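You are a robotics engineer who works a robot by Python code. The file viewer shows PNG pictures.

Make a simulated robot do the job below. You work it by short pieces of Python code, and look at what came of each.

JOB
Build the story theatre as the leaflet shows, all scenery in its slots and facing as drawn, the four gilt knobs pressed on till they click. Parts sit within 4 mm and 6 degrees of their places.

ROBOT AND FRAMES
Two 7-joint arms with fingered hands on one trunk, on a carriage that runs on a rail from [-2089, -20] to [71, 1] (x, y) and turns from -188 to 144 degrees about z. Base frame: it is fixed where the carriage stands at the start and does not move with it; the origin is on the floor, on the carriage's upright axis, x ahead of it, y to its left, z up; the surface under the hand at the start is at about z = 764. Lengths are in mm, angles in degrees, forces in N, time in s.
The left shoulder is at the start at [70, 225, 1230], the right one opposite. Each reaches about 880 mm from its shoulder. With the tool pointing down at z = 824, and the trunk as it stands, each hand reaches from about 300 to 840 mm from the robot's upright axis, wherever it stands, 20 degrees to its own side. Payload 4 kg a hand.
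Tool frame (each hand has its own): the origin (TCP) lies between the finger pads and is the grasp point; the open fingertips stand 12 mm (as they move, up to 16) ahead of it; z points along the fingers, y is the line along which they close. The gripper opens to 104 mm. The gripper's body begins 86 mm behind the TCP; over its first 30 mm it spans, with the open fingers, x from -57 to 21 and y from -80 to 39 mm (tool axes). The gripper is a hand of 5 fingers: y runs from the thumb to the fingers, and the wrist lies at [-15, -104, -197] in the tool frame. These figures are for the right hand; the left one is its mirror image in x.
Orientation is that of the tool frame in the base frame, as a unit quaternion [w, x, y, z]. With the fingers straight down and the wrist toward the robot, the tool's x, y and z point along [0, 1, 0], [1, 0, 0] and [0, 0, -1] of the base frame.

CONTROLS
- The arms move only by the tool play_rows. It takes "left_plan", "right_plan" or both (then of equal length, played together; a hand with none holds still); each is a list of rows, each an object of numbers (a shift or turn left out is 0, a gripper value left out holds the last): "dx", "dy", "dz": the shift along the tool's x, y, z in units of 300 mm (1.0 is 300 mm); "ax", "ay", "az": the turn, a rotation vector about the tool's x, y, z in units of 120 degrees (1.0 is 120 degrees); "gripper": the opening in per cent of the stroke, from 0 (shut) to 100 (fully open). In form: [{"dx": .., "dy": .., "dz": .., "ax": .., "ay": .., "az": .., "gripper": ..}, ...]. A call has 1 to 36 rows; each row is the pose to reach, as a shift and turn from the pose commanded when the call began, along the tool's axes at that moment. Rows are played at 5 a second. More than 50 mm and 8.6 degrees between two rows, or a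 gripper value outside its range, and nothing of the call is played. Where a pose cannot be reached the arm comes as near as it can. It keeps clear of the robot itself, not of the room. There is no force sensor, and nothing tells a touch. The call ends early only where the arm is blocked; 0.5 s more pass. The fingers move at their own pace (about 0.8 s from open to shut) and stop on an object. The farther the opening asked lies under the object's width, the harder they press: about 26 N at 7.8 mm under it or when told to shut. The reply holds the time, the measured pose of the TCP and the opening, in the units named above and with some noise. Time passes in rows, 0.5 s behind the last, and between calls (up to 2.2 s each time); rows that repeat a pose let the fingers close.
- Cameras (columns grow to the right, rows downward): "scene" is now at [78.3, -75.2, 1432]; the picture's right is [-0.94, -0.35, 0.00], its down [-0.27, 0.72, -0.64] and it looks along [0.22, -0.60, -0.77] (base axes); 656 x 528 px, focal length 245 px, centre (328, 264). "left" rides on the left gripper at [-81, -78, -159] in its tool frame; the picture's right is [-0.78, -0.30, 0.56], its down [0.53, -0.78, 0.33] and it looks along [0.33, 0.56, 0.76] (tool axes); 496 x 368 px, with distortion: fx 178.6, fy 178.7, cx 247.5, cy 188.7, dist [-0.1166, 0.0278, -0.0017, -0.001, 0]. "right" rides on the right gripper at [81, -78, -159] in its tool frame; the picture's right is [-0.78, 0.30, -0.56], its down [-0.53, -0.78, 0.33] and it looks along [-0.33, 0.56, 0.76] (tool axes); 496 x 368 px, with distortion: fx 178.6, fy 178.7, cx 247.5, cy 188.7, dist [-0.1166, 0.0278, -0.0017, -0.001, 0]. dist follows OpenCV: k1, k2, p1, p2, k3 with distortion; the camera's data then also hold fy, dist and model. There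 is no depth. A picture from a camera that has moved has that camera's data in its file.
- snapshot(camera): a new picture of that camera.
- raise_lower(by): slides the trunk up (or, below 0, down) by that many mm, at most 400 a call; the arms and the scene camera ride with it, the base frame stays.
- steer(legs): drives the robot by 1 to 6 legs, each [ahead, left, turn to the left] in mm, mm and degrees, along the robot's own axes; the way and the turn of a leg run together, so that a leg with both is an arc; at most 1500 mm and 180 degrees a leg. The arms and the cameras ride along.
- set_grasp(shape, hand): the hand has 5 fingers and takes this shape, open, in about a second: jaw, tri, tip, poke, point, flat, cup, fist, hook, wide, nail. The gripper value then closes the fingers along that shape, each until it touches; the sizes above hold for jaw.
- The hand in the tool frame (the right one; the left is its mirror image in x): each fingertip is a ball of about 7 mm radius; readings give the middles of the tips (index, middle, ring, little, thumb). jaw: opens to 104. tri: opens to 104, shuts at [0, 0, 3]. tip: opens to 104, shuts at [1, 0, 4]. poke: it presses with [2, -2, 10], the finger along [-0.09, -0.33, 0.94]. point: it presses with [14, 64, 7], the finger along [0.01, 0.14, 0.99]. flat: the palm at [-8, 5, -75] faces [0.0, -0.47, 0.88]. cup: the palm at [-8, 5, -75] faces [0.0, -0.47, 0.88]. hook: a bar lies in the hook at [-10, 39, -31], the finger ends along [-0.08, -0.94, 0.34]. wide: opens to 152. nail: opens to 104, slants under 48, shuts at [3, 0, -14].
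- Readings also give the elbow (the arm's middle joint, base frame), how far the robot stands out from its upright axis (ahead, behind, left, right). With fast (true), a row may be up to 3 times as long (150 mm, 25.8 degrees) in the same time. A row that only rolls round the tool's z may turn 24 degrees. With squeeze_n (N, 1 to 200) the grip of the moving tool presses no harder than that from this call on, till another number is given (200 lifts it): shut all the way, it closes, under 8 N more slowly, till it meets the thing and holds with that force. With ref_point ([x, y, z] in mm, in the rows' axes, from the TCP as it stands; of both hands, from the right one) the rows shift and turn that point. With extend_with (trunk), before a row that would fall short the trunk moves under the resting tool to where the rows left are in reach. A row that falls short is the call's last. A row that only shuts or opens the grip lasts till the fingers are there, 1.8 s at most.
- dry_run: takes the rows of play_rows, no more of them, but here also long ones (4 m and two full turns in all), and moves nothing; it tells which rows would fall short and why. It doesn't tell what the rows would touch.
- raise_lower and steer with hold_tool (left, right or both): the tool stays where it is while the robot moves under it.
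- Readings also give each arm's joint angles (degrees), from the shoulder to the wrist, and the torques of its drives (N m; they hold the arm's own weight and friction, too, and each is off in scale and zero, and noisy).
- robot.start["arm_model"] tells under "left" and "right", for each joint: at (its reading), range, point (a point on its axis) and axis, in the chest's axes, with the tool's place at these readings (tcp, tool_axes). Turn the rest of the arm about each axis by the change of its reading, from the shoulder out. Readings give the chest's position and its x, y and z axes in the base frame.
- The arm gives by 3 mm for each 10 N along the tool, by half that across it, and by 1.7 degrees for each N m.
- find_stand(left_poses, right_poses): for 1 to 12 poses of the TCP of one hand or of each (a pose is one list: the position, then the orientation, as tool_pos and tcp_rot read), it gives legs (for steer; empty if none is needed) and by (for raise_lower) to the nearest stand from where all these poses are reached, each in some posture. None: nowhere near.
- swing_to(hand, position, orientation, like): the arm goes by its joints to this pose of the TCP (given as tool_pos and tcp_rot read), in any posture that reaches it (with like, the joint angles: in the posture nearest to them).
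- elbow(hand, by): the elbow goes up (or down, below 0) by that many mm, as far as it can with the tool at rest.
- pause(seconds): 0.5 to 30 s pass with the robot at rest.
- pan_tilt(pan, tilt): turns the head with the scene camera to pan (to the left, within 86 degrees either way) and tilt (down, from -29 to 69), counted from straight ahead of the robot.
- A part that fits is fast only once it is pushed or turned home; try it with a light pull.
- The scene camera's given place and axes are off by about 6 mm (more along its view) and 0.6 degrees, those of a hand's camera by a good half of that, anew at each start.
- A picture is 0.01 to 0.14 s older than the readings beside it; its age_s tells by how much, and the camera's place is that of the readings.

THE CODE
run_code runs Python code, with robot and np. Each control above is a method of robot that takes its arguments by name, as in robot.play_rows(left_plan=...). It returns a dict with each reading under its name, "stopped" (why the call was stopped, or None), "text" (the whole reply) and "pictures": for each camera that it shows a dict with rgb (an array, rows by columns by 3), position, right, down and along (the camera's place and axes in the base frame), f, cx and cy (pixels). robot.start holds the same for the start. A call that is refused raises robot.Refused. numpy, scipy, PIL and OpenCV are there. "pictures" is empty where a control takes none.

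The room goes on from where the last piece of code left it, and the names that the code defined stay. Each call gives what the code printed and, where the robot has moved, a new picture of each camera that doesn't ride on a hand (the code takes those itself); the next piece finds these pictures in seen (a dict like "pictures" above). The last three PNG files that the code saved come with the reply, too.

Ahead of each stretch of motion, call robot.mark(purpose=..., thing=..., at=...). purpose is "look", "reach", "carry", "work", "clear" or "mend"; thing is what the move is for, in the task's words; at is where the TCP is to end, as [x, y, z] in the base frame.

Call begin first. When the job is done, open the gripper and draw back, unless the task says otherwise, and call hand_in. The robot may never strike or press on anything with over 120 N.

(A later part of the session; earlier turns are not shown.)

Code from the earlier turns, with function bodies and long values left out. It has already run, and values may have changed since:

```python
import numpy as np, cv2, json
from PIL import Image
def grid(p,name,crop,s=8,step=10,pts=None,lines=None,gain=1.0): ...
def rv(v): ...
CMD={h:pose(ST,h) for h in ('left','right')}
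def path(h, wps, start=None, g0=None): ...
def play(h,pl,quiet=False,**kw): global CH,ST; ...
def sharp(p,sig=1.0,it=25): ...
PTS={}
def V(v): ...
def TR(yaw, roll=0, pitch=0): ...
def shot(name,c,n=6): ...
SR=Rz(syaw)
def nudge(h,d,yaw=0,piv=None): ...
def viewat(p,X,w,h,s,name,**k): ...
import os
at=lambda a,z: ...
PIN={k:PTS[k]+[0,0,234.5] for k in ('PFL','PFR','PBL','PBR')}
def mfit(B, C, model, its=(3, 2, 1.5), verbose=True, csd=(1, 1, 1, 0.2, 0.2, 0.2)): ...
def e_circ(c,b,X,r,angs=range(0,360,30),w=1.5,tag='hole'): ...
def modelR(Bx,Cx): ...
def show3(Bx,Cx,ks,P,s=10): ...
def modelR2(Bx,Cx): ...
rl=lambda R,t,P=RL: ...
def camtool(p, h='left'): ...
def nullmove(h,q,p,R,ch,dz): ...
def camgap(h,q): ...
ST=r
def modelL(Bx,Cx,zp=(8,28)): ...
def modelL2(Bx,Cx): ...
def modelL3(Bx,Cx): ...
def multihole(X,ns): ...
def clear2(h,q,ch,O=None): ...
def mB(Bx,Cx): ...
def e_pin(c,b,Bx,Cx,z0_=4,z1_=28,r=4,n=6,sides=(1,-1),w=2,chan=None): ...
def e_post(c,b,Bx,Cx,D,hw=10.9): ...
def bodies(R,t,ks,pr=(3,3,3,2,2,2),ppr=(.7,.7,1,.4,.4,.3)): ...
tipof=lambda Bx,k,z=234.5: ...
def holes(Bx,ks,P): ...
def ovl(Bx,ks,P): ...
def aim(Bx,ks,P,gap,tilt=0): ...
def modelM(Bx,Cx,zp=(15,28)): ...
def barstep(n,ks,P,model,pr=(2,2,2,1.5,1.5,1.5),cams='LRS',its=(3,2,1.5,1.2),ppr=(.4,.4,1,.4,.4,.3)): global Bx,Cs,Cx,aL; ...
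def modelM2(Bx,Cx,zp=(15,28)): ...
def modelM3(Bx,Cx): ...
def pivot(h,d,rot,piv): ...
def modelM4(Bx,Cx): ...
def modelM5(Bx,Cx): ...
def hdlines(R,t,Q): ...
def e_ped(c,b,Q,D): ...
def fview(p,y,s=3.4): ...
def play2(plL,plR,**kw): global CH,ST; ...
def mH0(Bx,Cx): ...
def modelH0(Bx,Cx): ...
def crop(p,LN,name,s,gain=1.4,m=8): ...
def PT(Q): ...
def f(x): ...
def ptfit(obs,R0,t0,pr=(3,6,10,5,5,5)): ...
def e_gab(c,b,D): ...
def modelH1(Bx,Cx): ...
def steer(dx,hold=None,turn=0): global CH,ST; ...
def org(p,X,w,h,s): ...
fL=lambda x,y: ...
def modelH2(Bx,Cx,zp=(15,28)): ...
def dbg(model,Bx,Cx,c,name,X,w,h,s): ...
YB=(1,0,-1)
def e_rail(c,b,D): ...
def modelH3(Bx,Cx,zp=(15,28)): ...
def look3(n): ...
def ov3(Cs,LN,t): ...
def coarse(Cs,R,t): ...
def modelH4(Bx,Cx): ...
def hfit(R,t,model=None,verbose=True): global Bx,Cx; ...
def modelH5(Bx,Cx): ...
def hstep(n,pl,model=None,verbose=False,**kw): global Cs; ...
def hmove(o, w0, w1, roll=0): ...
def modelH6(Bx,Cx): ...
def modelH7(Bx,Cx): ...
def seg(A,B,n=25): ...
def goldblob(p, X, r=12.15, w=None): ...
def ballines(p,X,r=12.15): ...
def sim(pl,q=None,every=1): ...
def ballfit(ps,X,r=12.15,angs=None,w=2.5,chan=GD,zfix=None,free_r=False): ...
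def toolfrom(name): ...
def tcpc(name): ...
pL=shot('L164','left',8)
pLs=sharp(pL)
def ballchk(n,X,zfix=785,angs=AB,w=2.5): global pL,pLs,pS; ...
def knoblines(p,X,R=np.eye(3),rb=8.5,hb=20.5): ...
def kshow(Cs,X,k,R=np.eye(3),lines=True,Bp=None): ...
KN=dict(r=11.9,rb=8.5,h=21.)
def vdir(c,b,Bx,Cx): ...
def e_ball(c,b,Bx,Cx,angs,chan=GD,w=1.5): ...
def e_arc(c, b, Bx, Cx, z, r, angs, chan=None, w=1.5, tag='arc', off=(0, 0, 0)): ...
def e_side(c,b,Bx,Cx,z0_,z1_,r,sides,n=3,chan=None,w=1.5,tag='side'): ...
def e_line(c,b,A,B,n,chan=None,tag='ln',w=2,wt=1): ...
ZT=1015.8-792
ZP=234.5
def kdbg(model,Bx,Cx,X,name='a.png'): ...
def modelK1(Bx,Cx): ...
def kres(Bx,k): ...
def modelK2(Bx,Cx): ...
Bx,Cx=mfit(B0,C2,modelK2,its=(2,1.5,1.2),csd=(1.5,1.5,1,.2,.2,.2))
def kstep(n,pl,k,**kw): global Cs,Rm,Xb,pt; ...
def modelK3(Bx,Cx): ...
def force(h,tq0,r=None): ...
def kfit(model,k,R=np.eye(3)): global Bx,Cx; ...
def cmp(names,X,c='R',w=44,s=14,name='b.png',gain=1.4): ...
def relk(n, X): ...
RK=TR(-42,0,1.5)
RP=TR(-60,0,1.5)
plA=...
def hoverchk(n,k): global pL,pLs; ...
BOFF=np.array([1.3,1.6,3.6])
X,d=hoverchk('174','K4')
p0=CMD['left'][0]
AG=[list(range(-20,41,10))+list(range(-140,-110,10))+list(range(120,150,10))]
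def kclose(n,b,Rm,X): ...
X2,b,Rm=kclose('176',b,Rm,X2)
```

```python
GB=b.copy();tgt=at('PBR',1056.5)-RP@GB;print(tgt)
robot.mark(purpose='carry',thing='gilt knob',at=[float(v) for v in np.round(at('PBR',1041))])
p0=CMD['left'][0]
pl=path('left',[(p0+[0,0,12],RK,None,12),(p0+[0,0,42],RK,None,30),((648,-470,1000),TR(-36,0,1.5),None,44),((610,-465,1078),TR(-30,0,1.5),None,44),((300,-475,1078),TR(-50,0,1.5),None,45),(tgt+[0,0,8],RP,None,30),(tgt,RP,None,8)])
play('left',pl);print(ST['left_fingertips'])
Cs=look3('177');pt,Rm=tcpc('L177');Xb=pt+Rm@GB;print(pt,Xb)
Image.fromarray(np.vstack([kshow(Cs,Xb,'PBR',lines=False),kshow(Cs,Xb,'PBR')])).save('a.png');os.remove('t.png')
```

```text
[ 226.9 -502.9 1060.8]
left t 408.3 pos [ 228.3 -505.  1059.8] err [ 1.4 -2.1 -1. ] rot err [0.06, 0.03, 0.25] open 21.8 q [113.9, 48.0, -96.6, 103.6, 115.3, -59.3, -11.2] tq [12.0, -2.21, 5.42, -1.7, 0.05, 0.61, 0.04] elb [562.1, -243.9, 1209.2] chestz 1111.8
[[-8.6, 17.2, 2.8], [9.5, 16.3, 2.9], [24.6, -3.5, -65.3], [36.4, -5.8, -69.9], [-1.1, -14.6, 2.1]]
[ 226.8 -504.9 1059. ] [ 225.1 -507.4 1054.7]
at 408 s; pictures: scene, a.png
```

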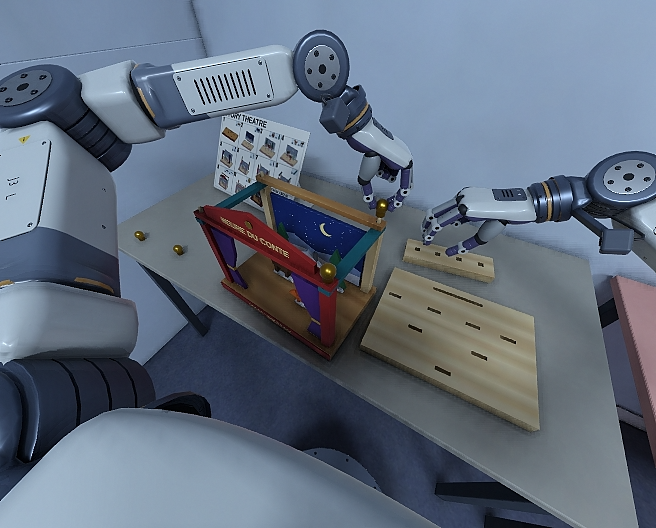

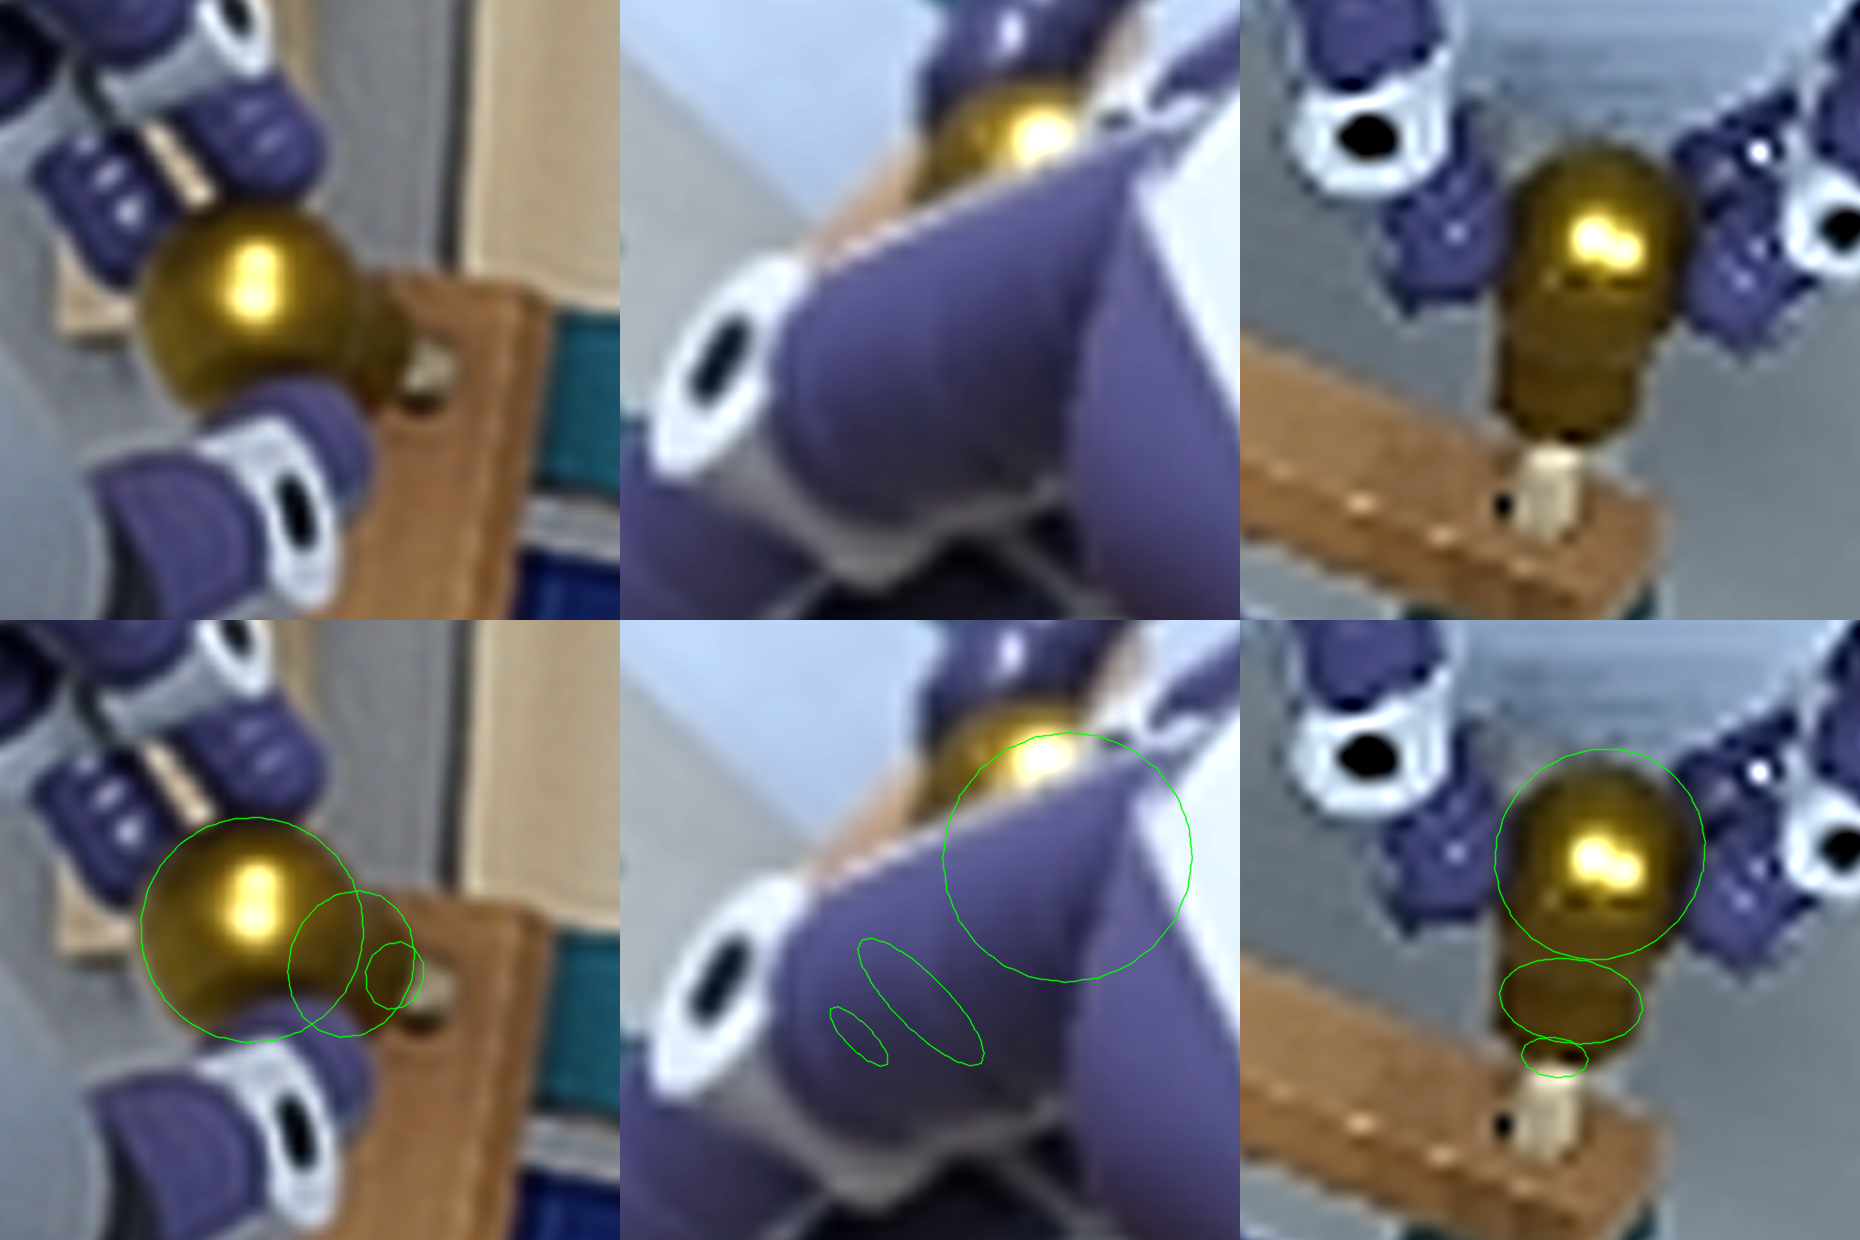

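```python
BL=(0,0,1)
def modelK4(Bx,Cx):
    k='PBR';h,rb=KN['h'],KN['rb']
    m=e_ball('S','knob',Bx,Cx,range(-40,41,16),BL)+e_side('S','knob',Bx,Cx,-h+1,-h+7,rb,(-1,1),chan=BL)+e_arc('S','knob',Bx,Cx,-h,rb,(-60,-45,45,60),BL)
    m+=e_side('S',k,Bx,Cx,ZP-7,ZP-3,4,(-1,1),chan=BL,w=1.2)+e_arc('S',k,Bx,Cx,ZT,4,(-20,20),BL,tag='foot')+e_line('S',k,(18,-10.8,ZT),(70,-10.8,ZT),6,YB,'bk',wt=.6)+e_line('S',k,(-11.8,-9,ZT-11.8),(-11.8,-9,ZT),0,YB,'be')
    m+=e_post('S',k,Bx,Cx,dict(back=(.15,.8,6,YB)))
    m+=e_ball('L','knob',Bx,Cx,list(range(-50,21,10))+list(range(120,150,10)))+e_arc('L','knob',Bx,Cx,-h,rb,range(15,61,15),(1,0,0))
    m+=e_arc('L',k,Bx,Cx,ZT,4,(-20,0,20,40,60),BL,tag='foot',w=2)+e_line('L',k,(-11.8,8,ZT),(-11.8,-2,ZT),4,YB,'he',wt=.6)+e_line('L',k,(-6,10.8,ZT-11.8),(9,10.8,ZT-11.8),4,YB,'hf',wt=.6)
    return [e for e in m if e[4]['n']]
def kfit2(model,k,cams,dz=1.2,zsd=1.,verbose=True):
    global Bx,Cx
    Bx,Cx=mfit({'knob':[np.eye(3),Xb-[0,0,dz],(2,2,.1,1.5,1.5,zsd)],k:[SR,PTS[k],(.4,.4,.3,.5,.5,.3)]},{c:Cs[c] for c in cams},model,its=(2.5,1.5,1.2),csd=(1.5,1.5,1,.2,.2,.2),verbose=verbose);o=kres(Bx,k);kdbg(model,Bx,Cx,(Xb+PIN[k])/2-[0,0,4]);return o
o=kfit2(modelK4,'PBR','LS')
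```

```text
S:knob:ball 6 -0.04/0.18; S:knob:side-1 3 0.14/0.15; S:knob:side+1 3 -0.13/0.07; S:knob:arc 4 0.00/0.09; S:PBR:side-1 3 -0.54/0.18; S:PBR:side+1 3 0.34/0.15; S:PBR:foot 2 0.17/0.01; S:PBR:bk 6 0.08/0.07; S:PBR:back 6 -0.03/0.04; L:knob:ball 11 -0.05/0.20; L:knob:arc 4 0.01/0.14; L:PBR:foot 5 0.24/0.43; L:PBR:he 4 -0.15/0.05; L:PBR:hf 4 0.27/0.02
cams {'L': [0.07, 0.95, -0.13, 0.04, -0.0, -0.01], 'S': [-0.06, -0.06, 0.15, -0.05, -0.01, -0.03]}
knob tilt [-0.6  0.5] centre [ 225.2 -507.7 1052.9] bottom - pin tip (stage) [ 0.4 -1.1  5.3] pin-nominal [ 0.  -1.3  0. ]
at 408 s; pictures: a.png
```

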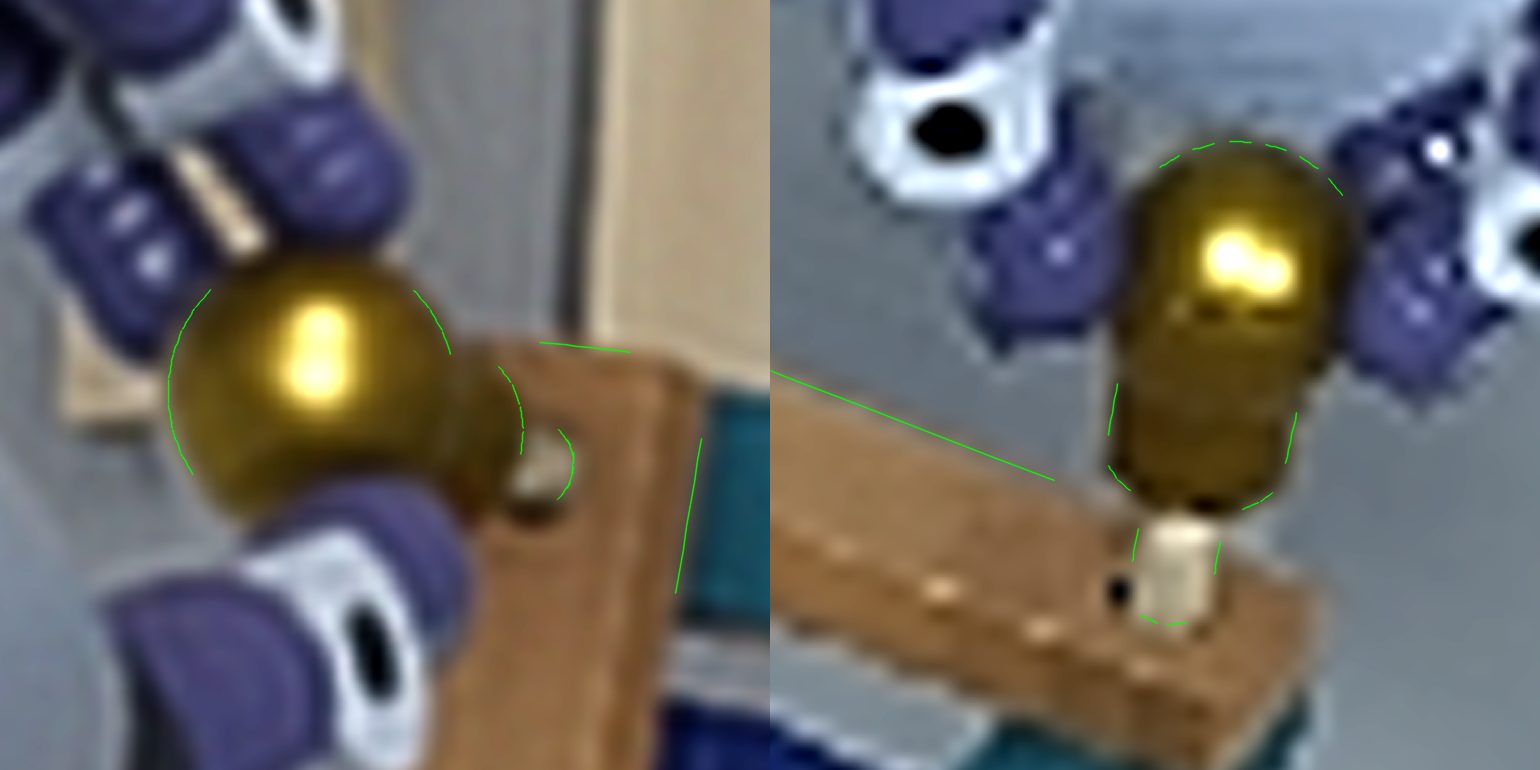

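```python
robot.mark(purpose='work',thing='gilt knob',at=[float(v) for v in np.round(at('PBR',1041))])
tqh=np.array(ST['left_joint torques']);pth=pt.copy()
kstep('178',path('left',[(*nudge('left',(-.3,1.2,-3)),None,3),(*nudge('left',(-.3,1.2,-10.5)),None,2.6)]),'PBR');print('F',force('left',tqh),pt-pth)
```

```text
left t 409.6 pos [ 227.7 -502.7 1050.5] err [ 1.  -1.   0.2] rot err [0.06, 0.03, 0.25] open 22.1 q [112.9, 48.5, -96.9, 104.6, 114.2, -58.2, -10.9] tq [12.47, -2.41, 5.48, -1.88, 0.1, 0.6, 0.0] elb [560.5, -243.4, 1202.9] chestz 1111.8
tcp(cam) [ 226.3 -503.1 1047.6] vs cmd [-0.4 -1.4 -2.7] [[-8.6, 17.2, 2.8], [8.7, 17.5, 2.8], [24.6, -3.5, -65.3], [36.4, -5.8, -69.9], [-1.1, -14.6, 2.1]]
F [0.2 0.1 0.5] [ -0.5   1.7 -11.4]
at 410 s; pictures: scene, a.png
```

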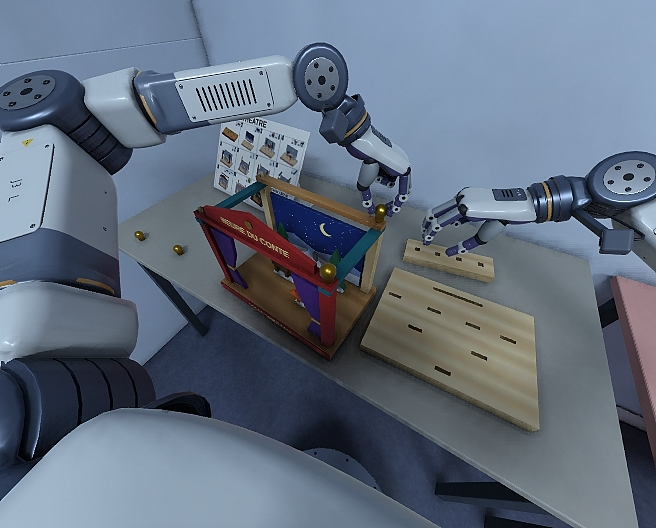

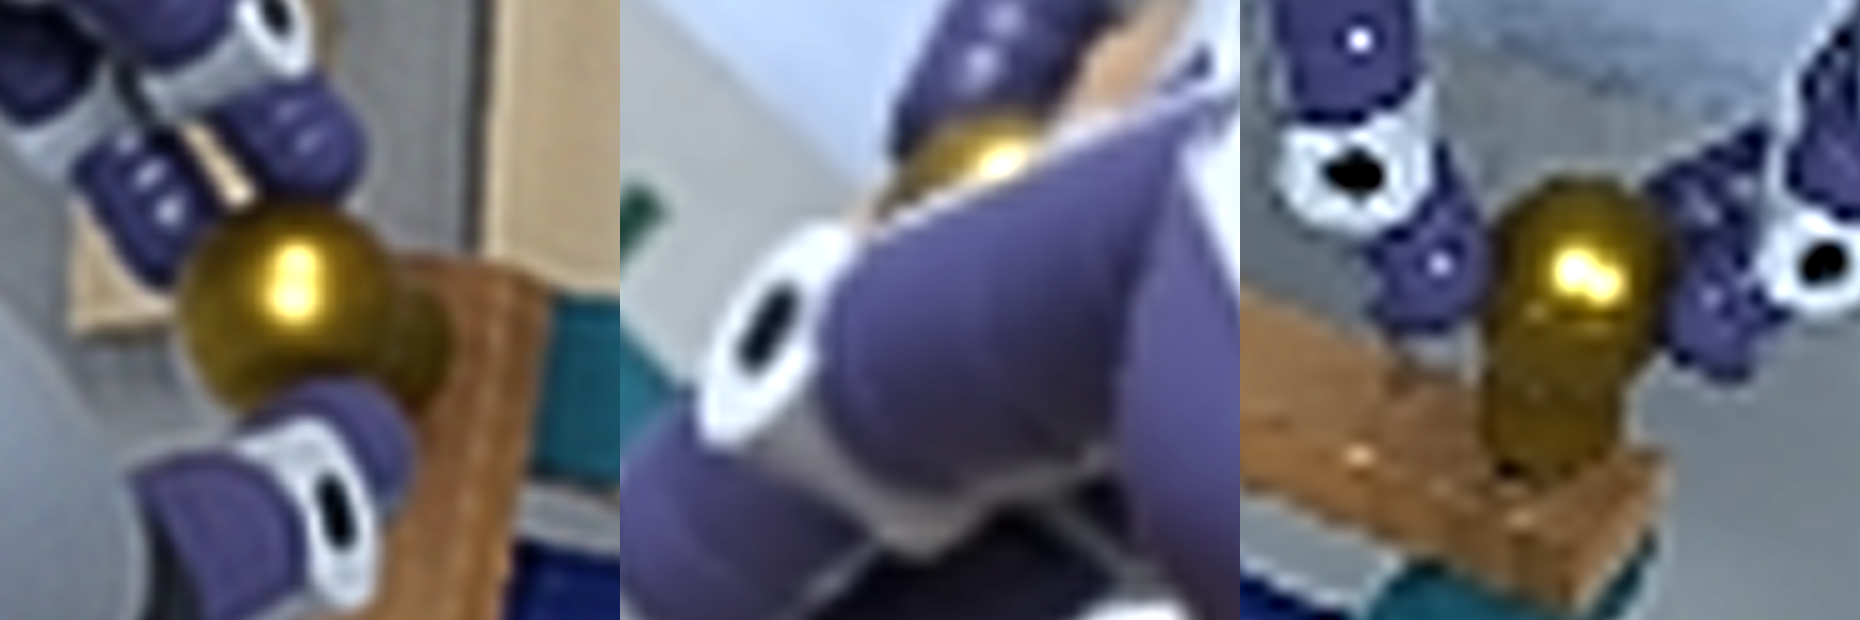

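```python
tq0=np.array(ST['left_joint torques']);pt0=pt.copy();c0z=CMD['left'][0].copy()
kstep('179',path('left',[(*nudge('left',(0,0,-1.5)),13,2),(*nudge('left',(.5,0,-15)),13,2.7)]),'PBR');print('F',force('left',tq0),pt-pt0)
```

```text
left t 411.5 pos [ 224.7 -502.3 1044. ] err [-2.5 -0.5  8.7] rot err [-0.38, 0.41, 0.26] open 20.0 q [112.0, 48.8, -96.9, 105.6, 113.0, -56.8, -10.4] tq [6.8, -2.61, 1.18, 0.03, -0.22, -0.78, -0.13] elb [562.8, -244.8, 1199.6] chestz 1112.5
tcp(cam) [ 224.1 -500.6 1043.1] vs cmd [-3.2  1.2  7.8] [[-8.0, 17.5, 3.2], [8.7, 17.5, 2.8], [24.6, -3.5, -65.3], [36.4, -5.8, -69.9], [-0.2, -14.4, 2.6]]
F [  0.4   0.9 -11.2] [-2.3  2.6 -4.5]
at 412 s; pictures: scene, a.png
```

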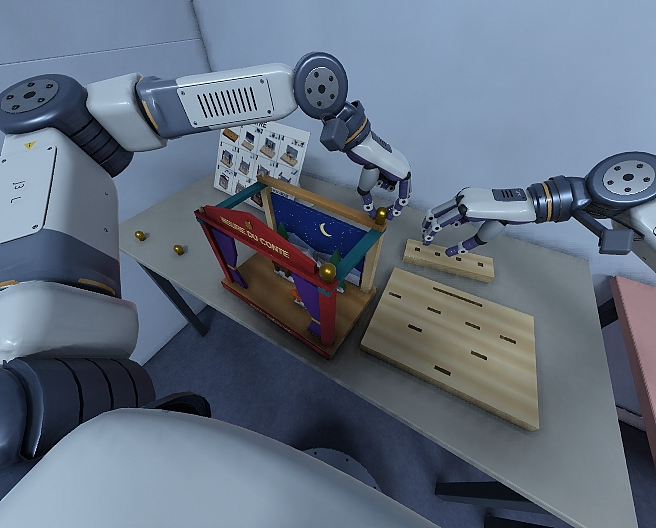

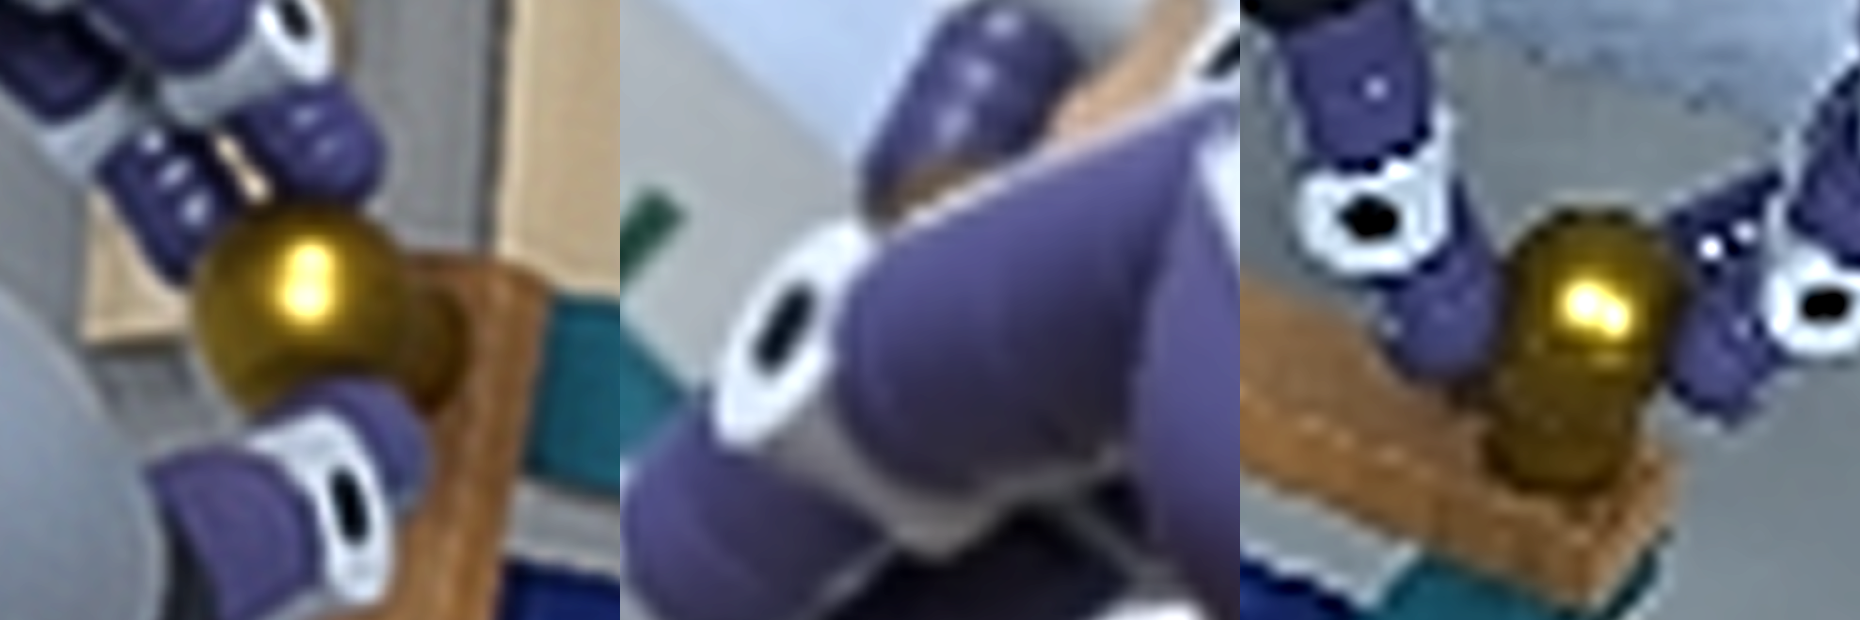

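```python
kstep('180',path('left',[(*nudge('left',(2.5,-2.2,-9)),13,2.5)]),'PBR');print('F',force('left',tq0),pt-pt0)
cmp(['178','179','180'],PIN['PBR'],'S',36,16,'b.png',1.5)
```

```text
left t 412.7 pos [ 227.6 -505.8 1041.3] err [-2.  -1.7 15. ] rot err [-0.97, 0.76, 0.26] open 20.1 q [111.3, 48.9, -96.7, 104.9, 112.9, -56.5, -11.3] tq [2.13, -2.6, -2.47, 1.51, -1.06, -1.52, -0.25] elb [567.1, -245.2, 1197.8] chestz 1113.2
tcp(cam) [ 225.  -505.4 1041.5] vs cmd [-4.6 -1.3 15.2] [[-8.9, 17.3, 3.8], [8.7, 17.5, 2.8], [24.6, -3.5, -65.3], [36.4, -5.8, -69.9], [-0.2, -14.4, 2.6]]
F [ -0.   -1.1 -21.1] [-1.3 -2.3 -6. ]
at 413 s; pictures: scene, a.png, b.png
```

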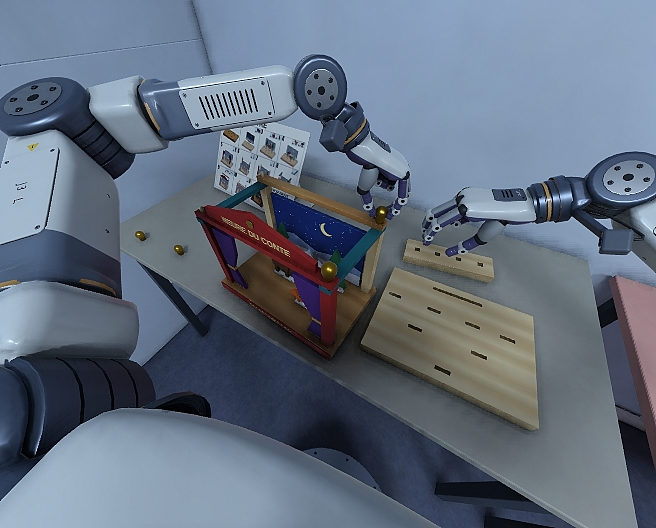

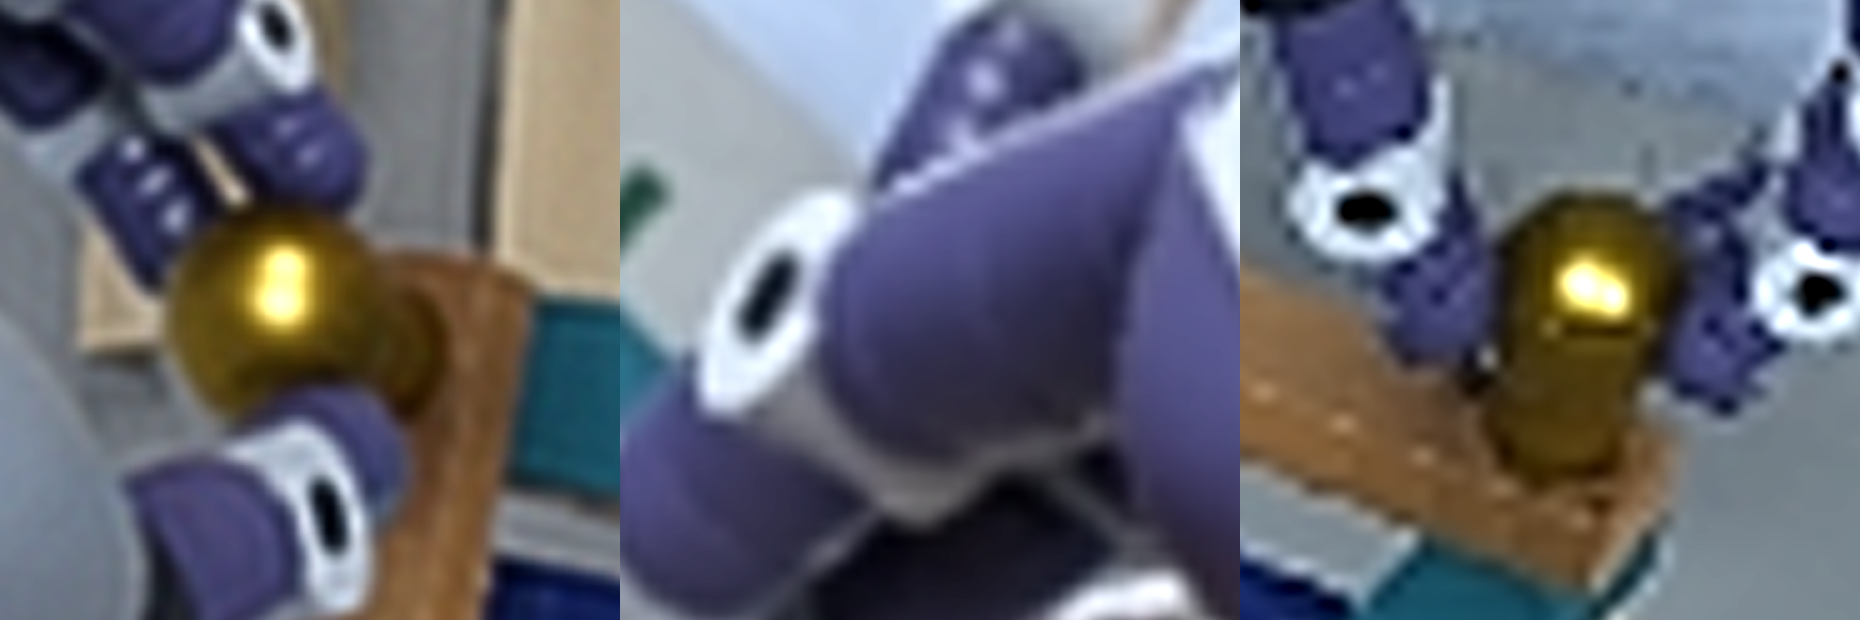

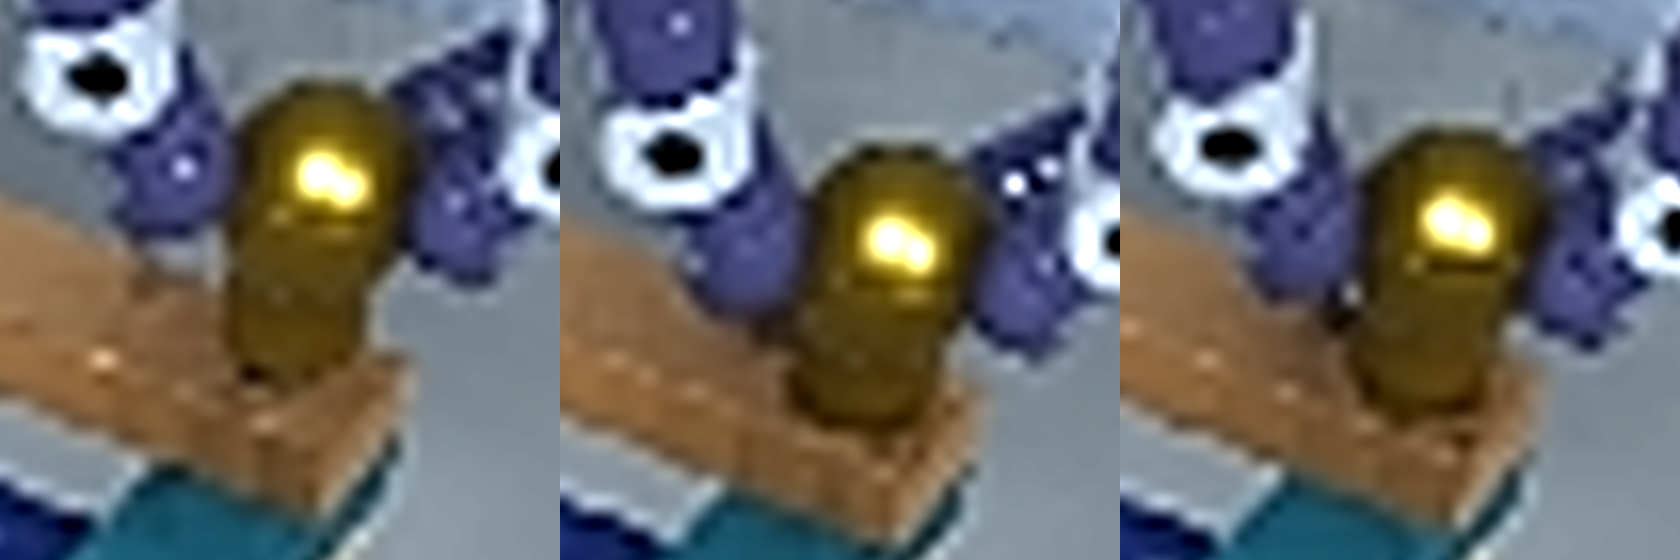

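```python
R0=CMD['left'][1]
kstep('181',path('left',[(c0z+[0,0,-4.6],R0,13,5),(c0z+[0,0,1],R0,13,2)]),'PBR');print('F',force('left',tq0),pt-pt0)
cmp(['178','180','181'],PIN['PBR'],'S',36,16,'b.png',1.5)
def cmpL(names,name='c.png',box_=(235,195,295,255),s=10):
    ims=[]
    for n in names: grid(sharp(V('L'+n)),'t.png',box_,s,gain=1.4,step=10);ims.append(np.array(Image.open('t.png')))
    Image.fromarray(np.hstack(ims)).save(name);os.remove('t.png')
cmpL(['178','180','181'])
```

```text
left t 414.6 pos [ 226.1 -501.3 1051.9] err [-0.6  0.4  0.6] rot err [0.12, 0.13, 0.1] open 19.2 q [113.4, 48.3, -97.0, 104.6, 114.4, -58.3, -10.7] tq [12.24, -2.16, 5.46, -2.04, 0.14, 0.55, 0.02] elb [563.8, -244.3, 1205.7] chestz 1112.6
tcp(cam) [ 225.9 -501.8 1050. ] vs cmd [-0.8 -0.1 -1.3] [[-8.9, 17.3, 3.8], [10.3, 17.3, 3.3], [24.6, -3.5, -65.3], [36.4, -5.8, -69.9], [-0.2, -14.4, 2.6]]
F [ 0.2  0.2 -0. ] [-0.4  1.3  2.4]
at 415 s; pictures: scene, a.png, b.png, c.png
```

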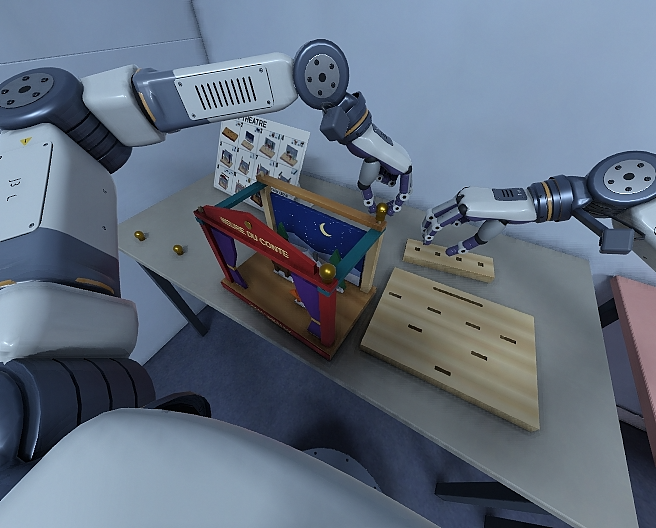

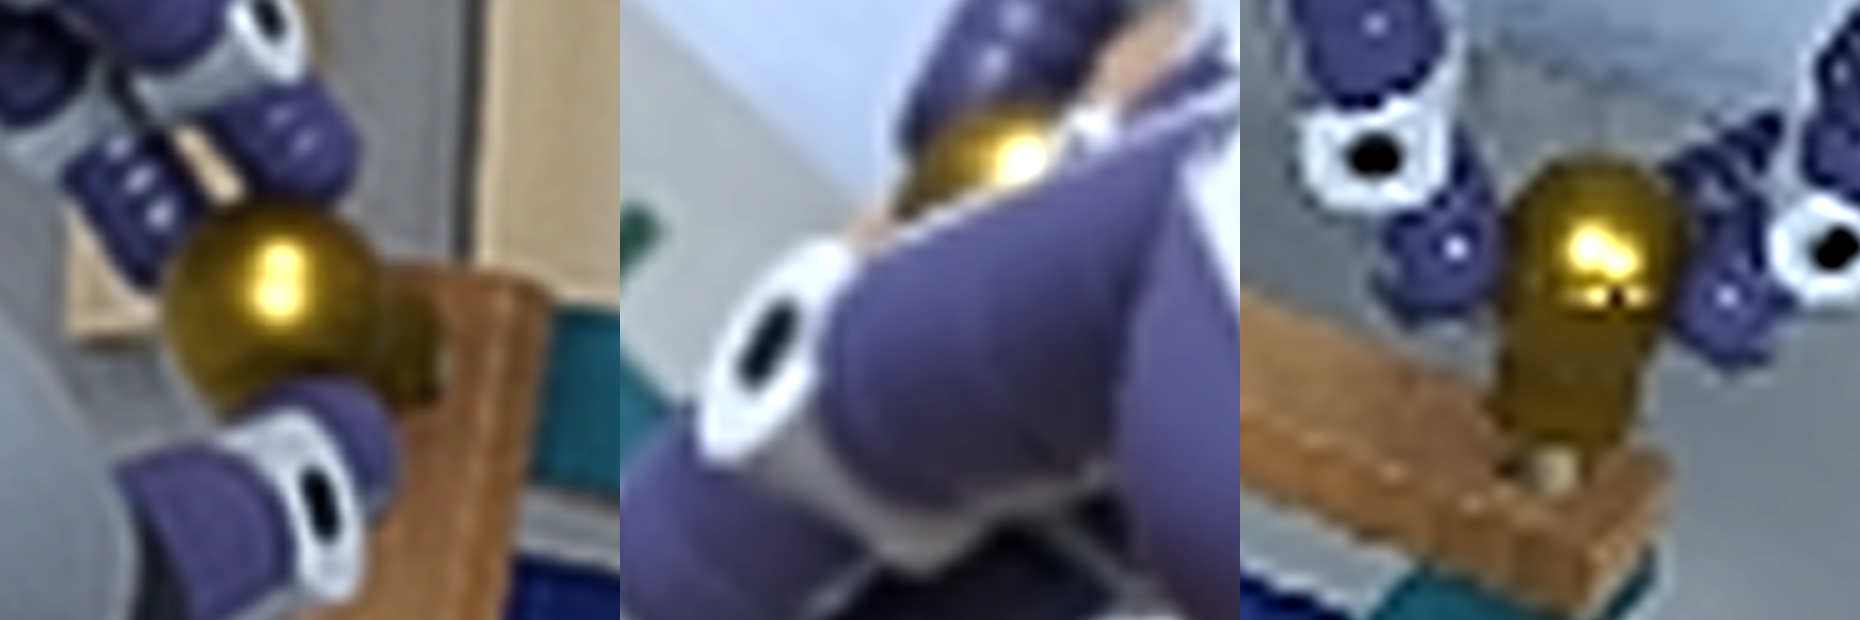

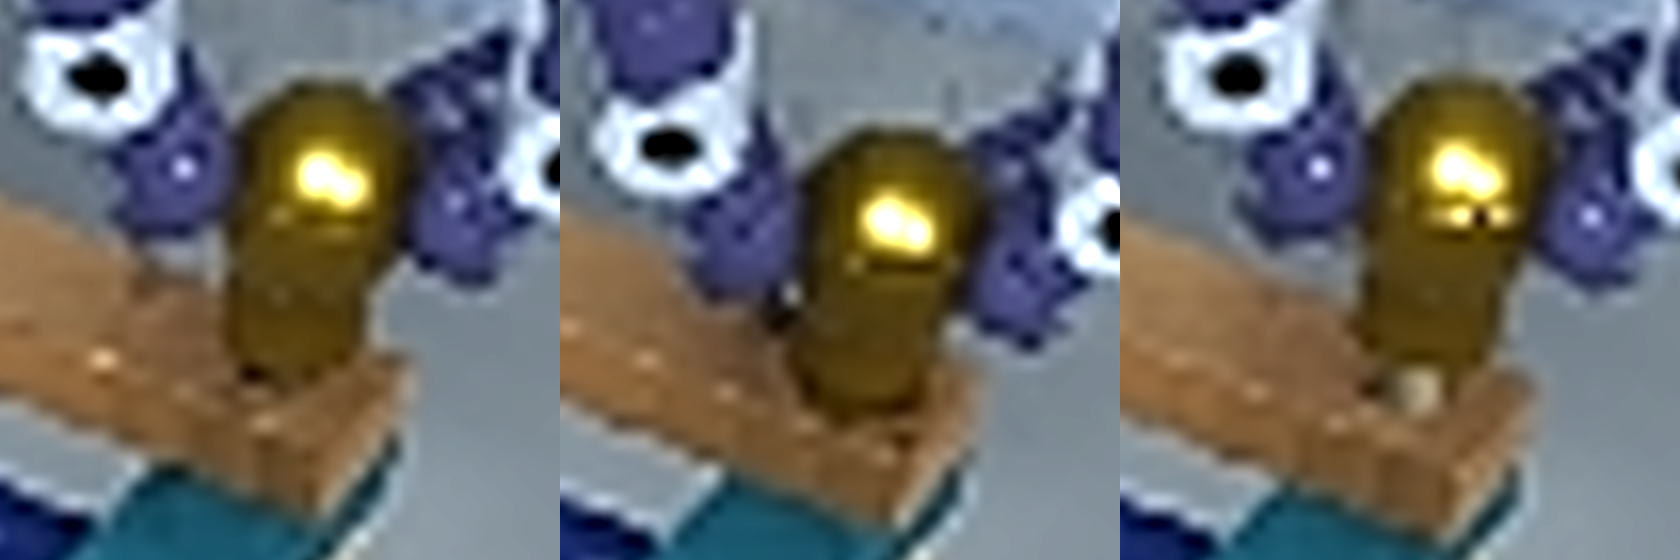

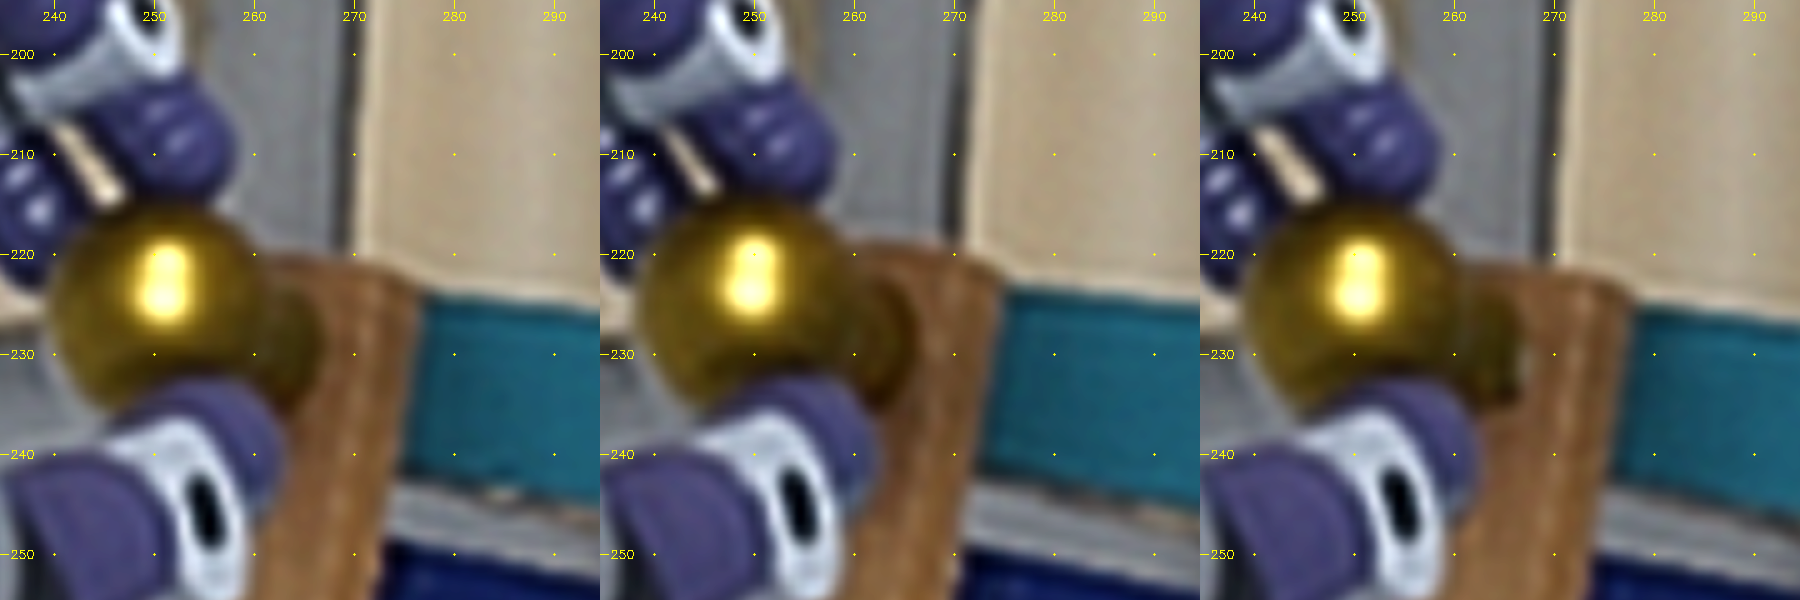

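```python
robot.mark(purpose='work',thing='gilt knob',at=[float(v) for v in np.round(at('PBR',1041))])
kstep('182',path('left',[(c0z+[0,-.3,8.5],R0,13,4),(c0z+[0,-.3,0],R0,13,2.9)]),'PBR');print('F',force('left',tq0),pt-pt0)
```

```text
left t 416.0 pos [ 227.1 -503.1 1050.4] err [ 0.4 -1.1  0.1] rot err [0.06, 0.03, 0.1] open 19.2 q [112.9, 48.4, -96.7, 104.8, 114.1, -58.3, -10.7] tq [11.99, -1.89, 5.27, -1.86, 0.13, 0.63, -0.05] elb [562.3, -243.1, 1205.0] chestz 1112.6
tcp(cam) [ 225.2 -502.7 1049.8] vs cmd [-1.5 -0.7 -0.5] [[-8.9, 17.3, 3.8], [10.3, 17.3, 3.3], [24.6, -3.5, -65.3], [36.4, -5.8, -69.9], [-0.2, -14.4, 2.6]]
F [ 0.  -0.3 -0.5] [-1.1  0.4  2.2]
at 416 s; pictures: scene, a.png
```

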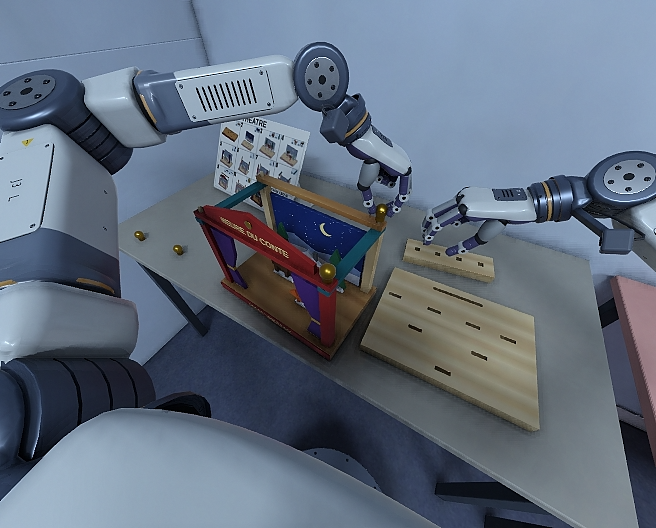

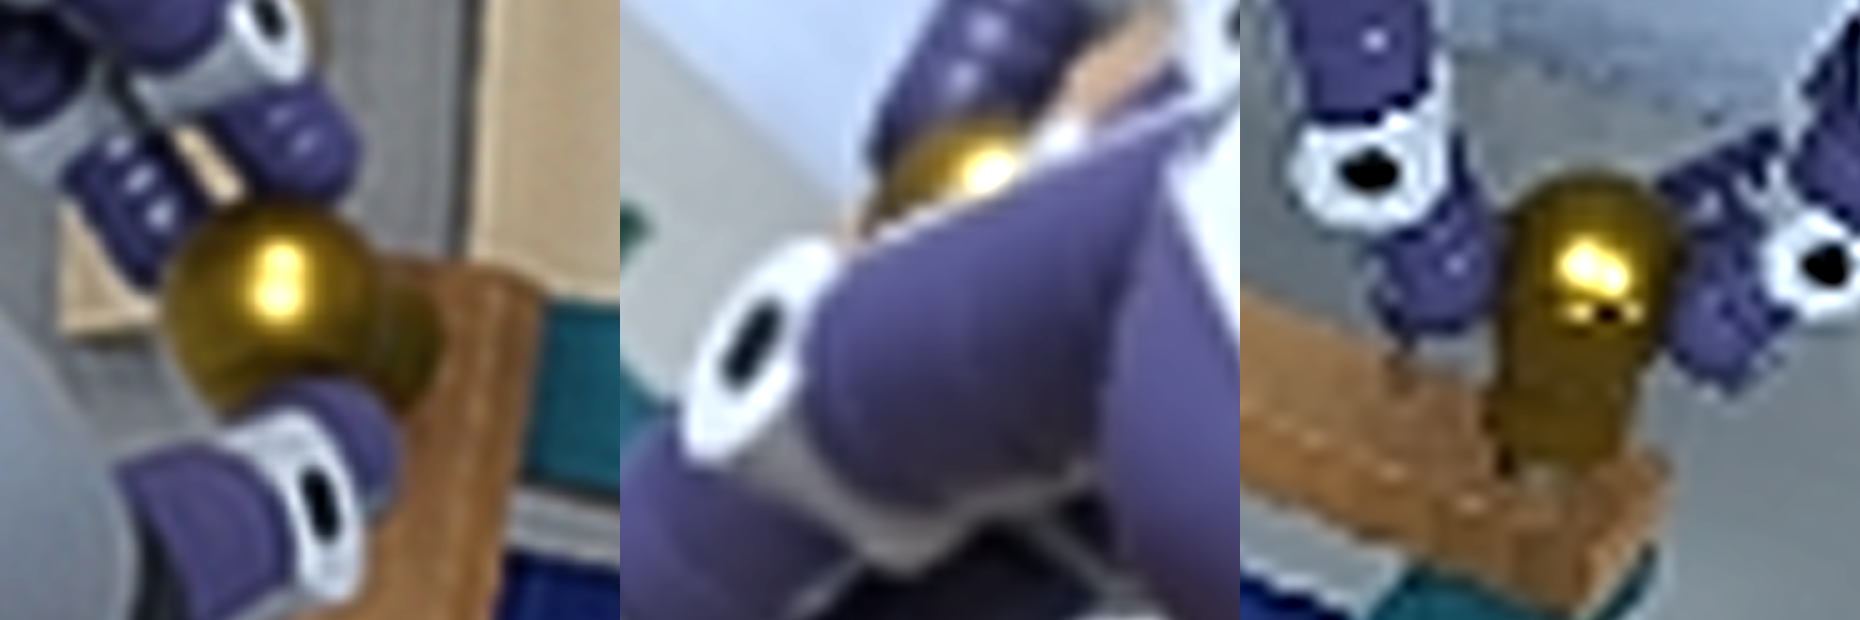

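```python
Rc_=rv([1.2,-.9,0])@R0
kstep('183',path('left',[(c0z+[.3,-.3,-6],R0,13,3),(c0z+[2.8,-1.6,-16],rv([.4,-.3,0])@R0,13,3.5),(c0z+[5.5,-1.2,-34],Rc_,13,3.7)]),'PBR');print('F',force('left',tq0),pt-pt0)
cmp(['179','180','183'],PIN['PBR'],'S',36,16,'b.png',1.5);cmpL(['179','180','183'])
```

```text
left t 418.7 pos [ 229.4 -503.3 1028.1] err [-2.8 -0.4 11.8] rot err [-0.88, 0.91, -0.0] open 16.4 q [111.3, 48.9, -98.7, 105.2, 113.2, -55.9, -12.1] tq [4.18, -2.43, -1.12, 0.66, -0.82, -1.4, -0.3] elb [565.1, -244.8, 1195.4] chestz 1112.5
tcp(cam) [ 228.1 -503.2 1026.8] vs cmd [-4.1 -0.3 10.5] [[-8.7, 13.4, 3.1], [9.9, 13.1, 2.1], [24.6, -3.5, -65.3], [36.4, -5.8, -69.9], [-0.1, -9.4, 0.7]]
F [  1.4   0.1 -17. ] [  1.8  -0.  -20.8]
at 419 s; pictures: scene, a.png, b.png, c.png
```

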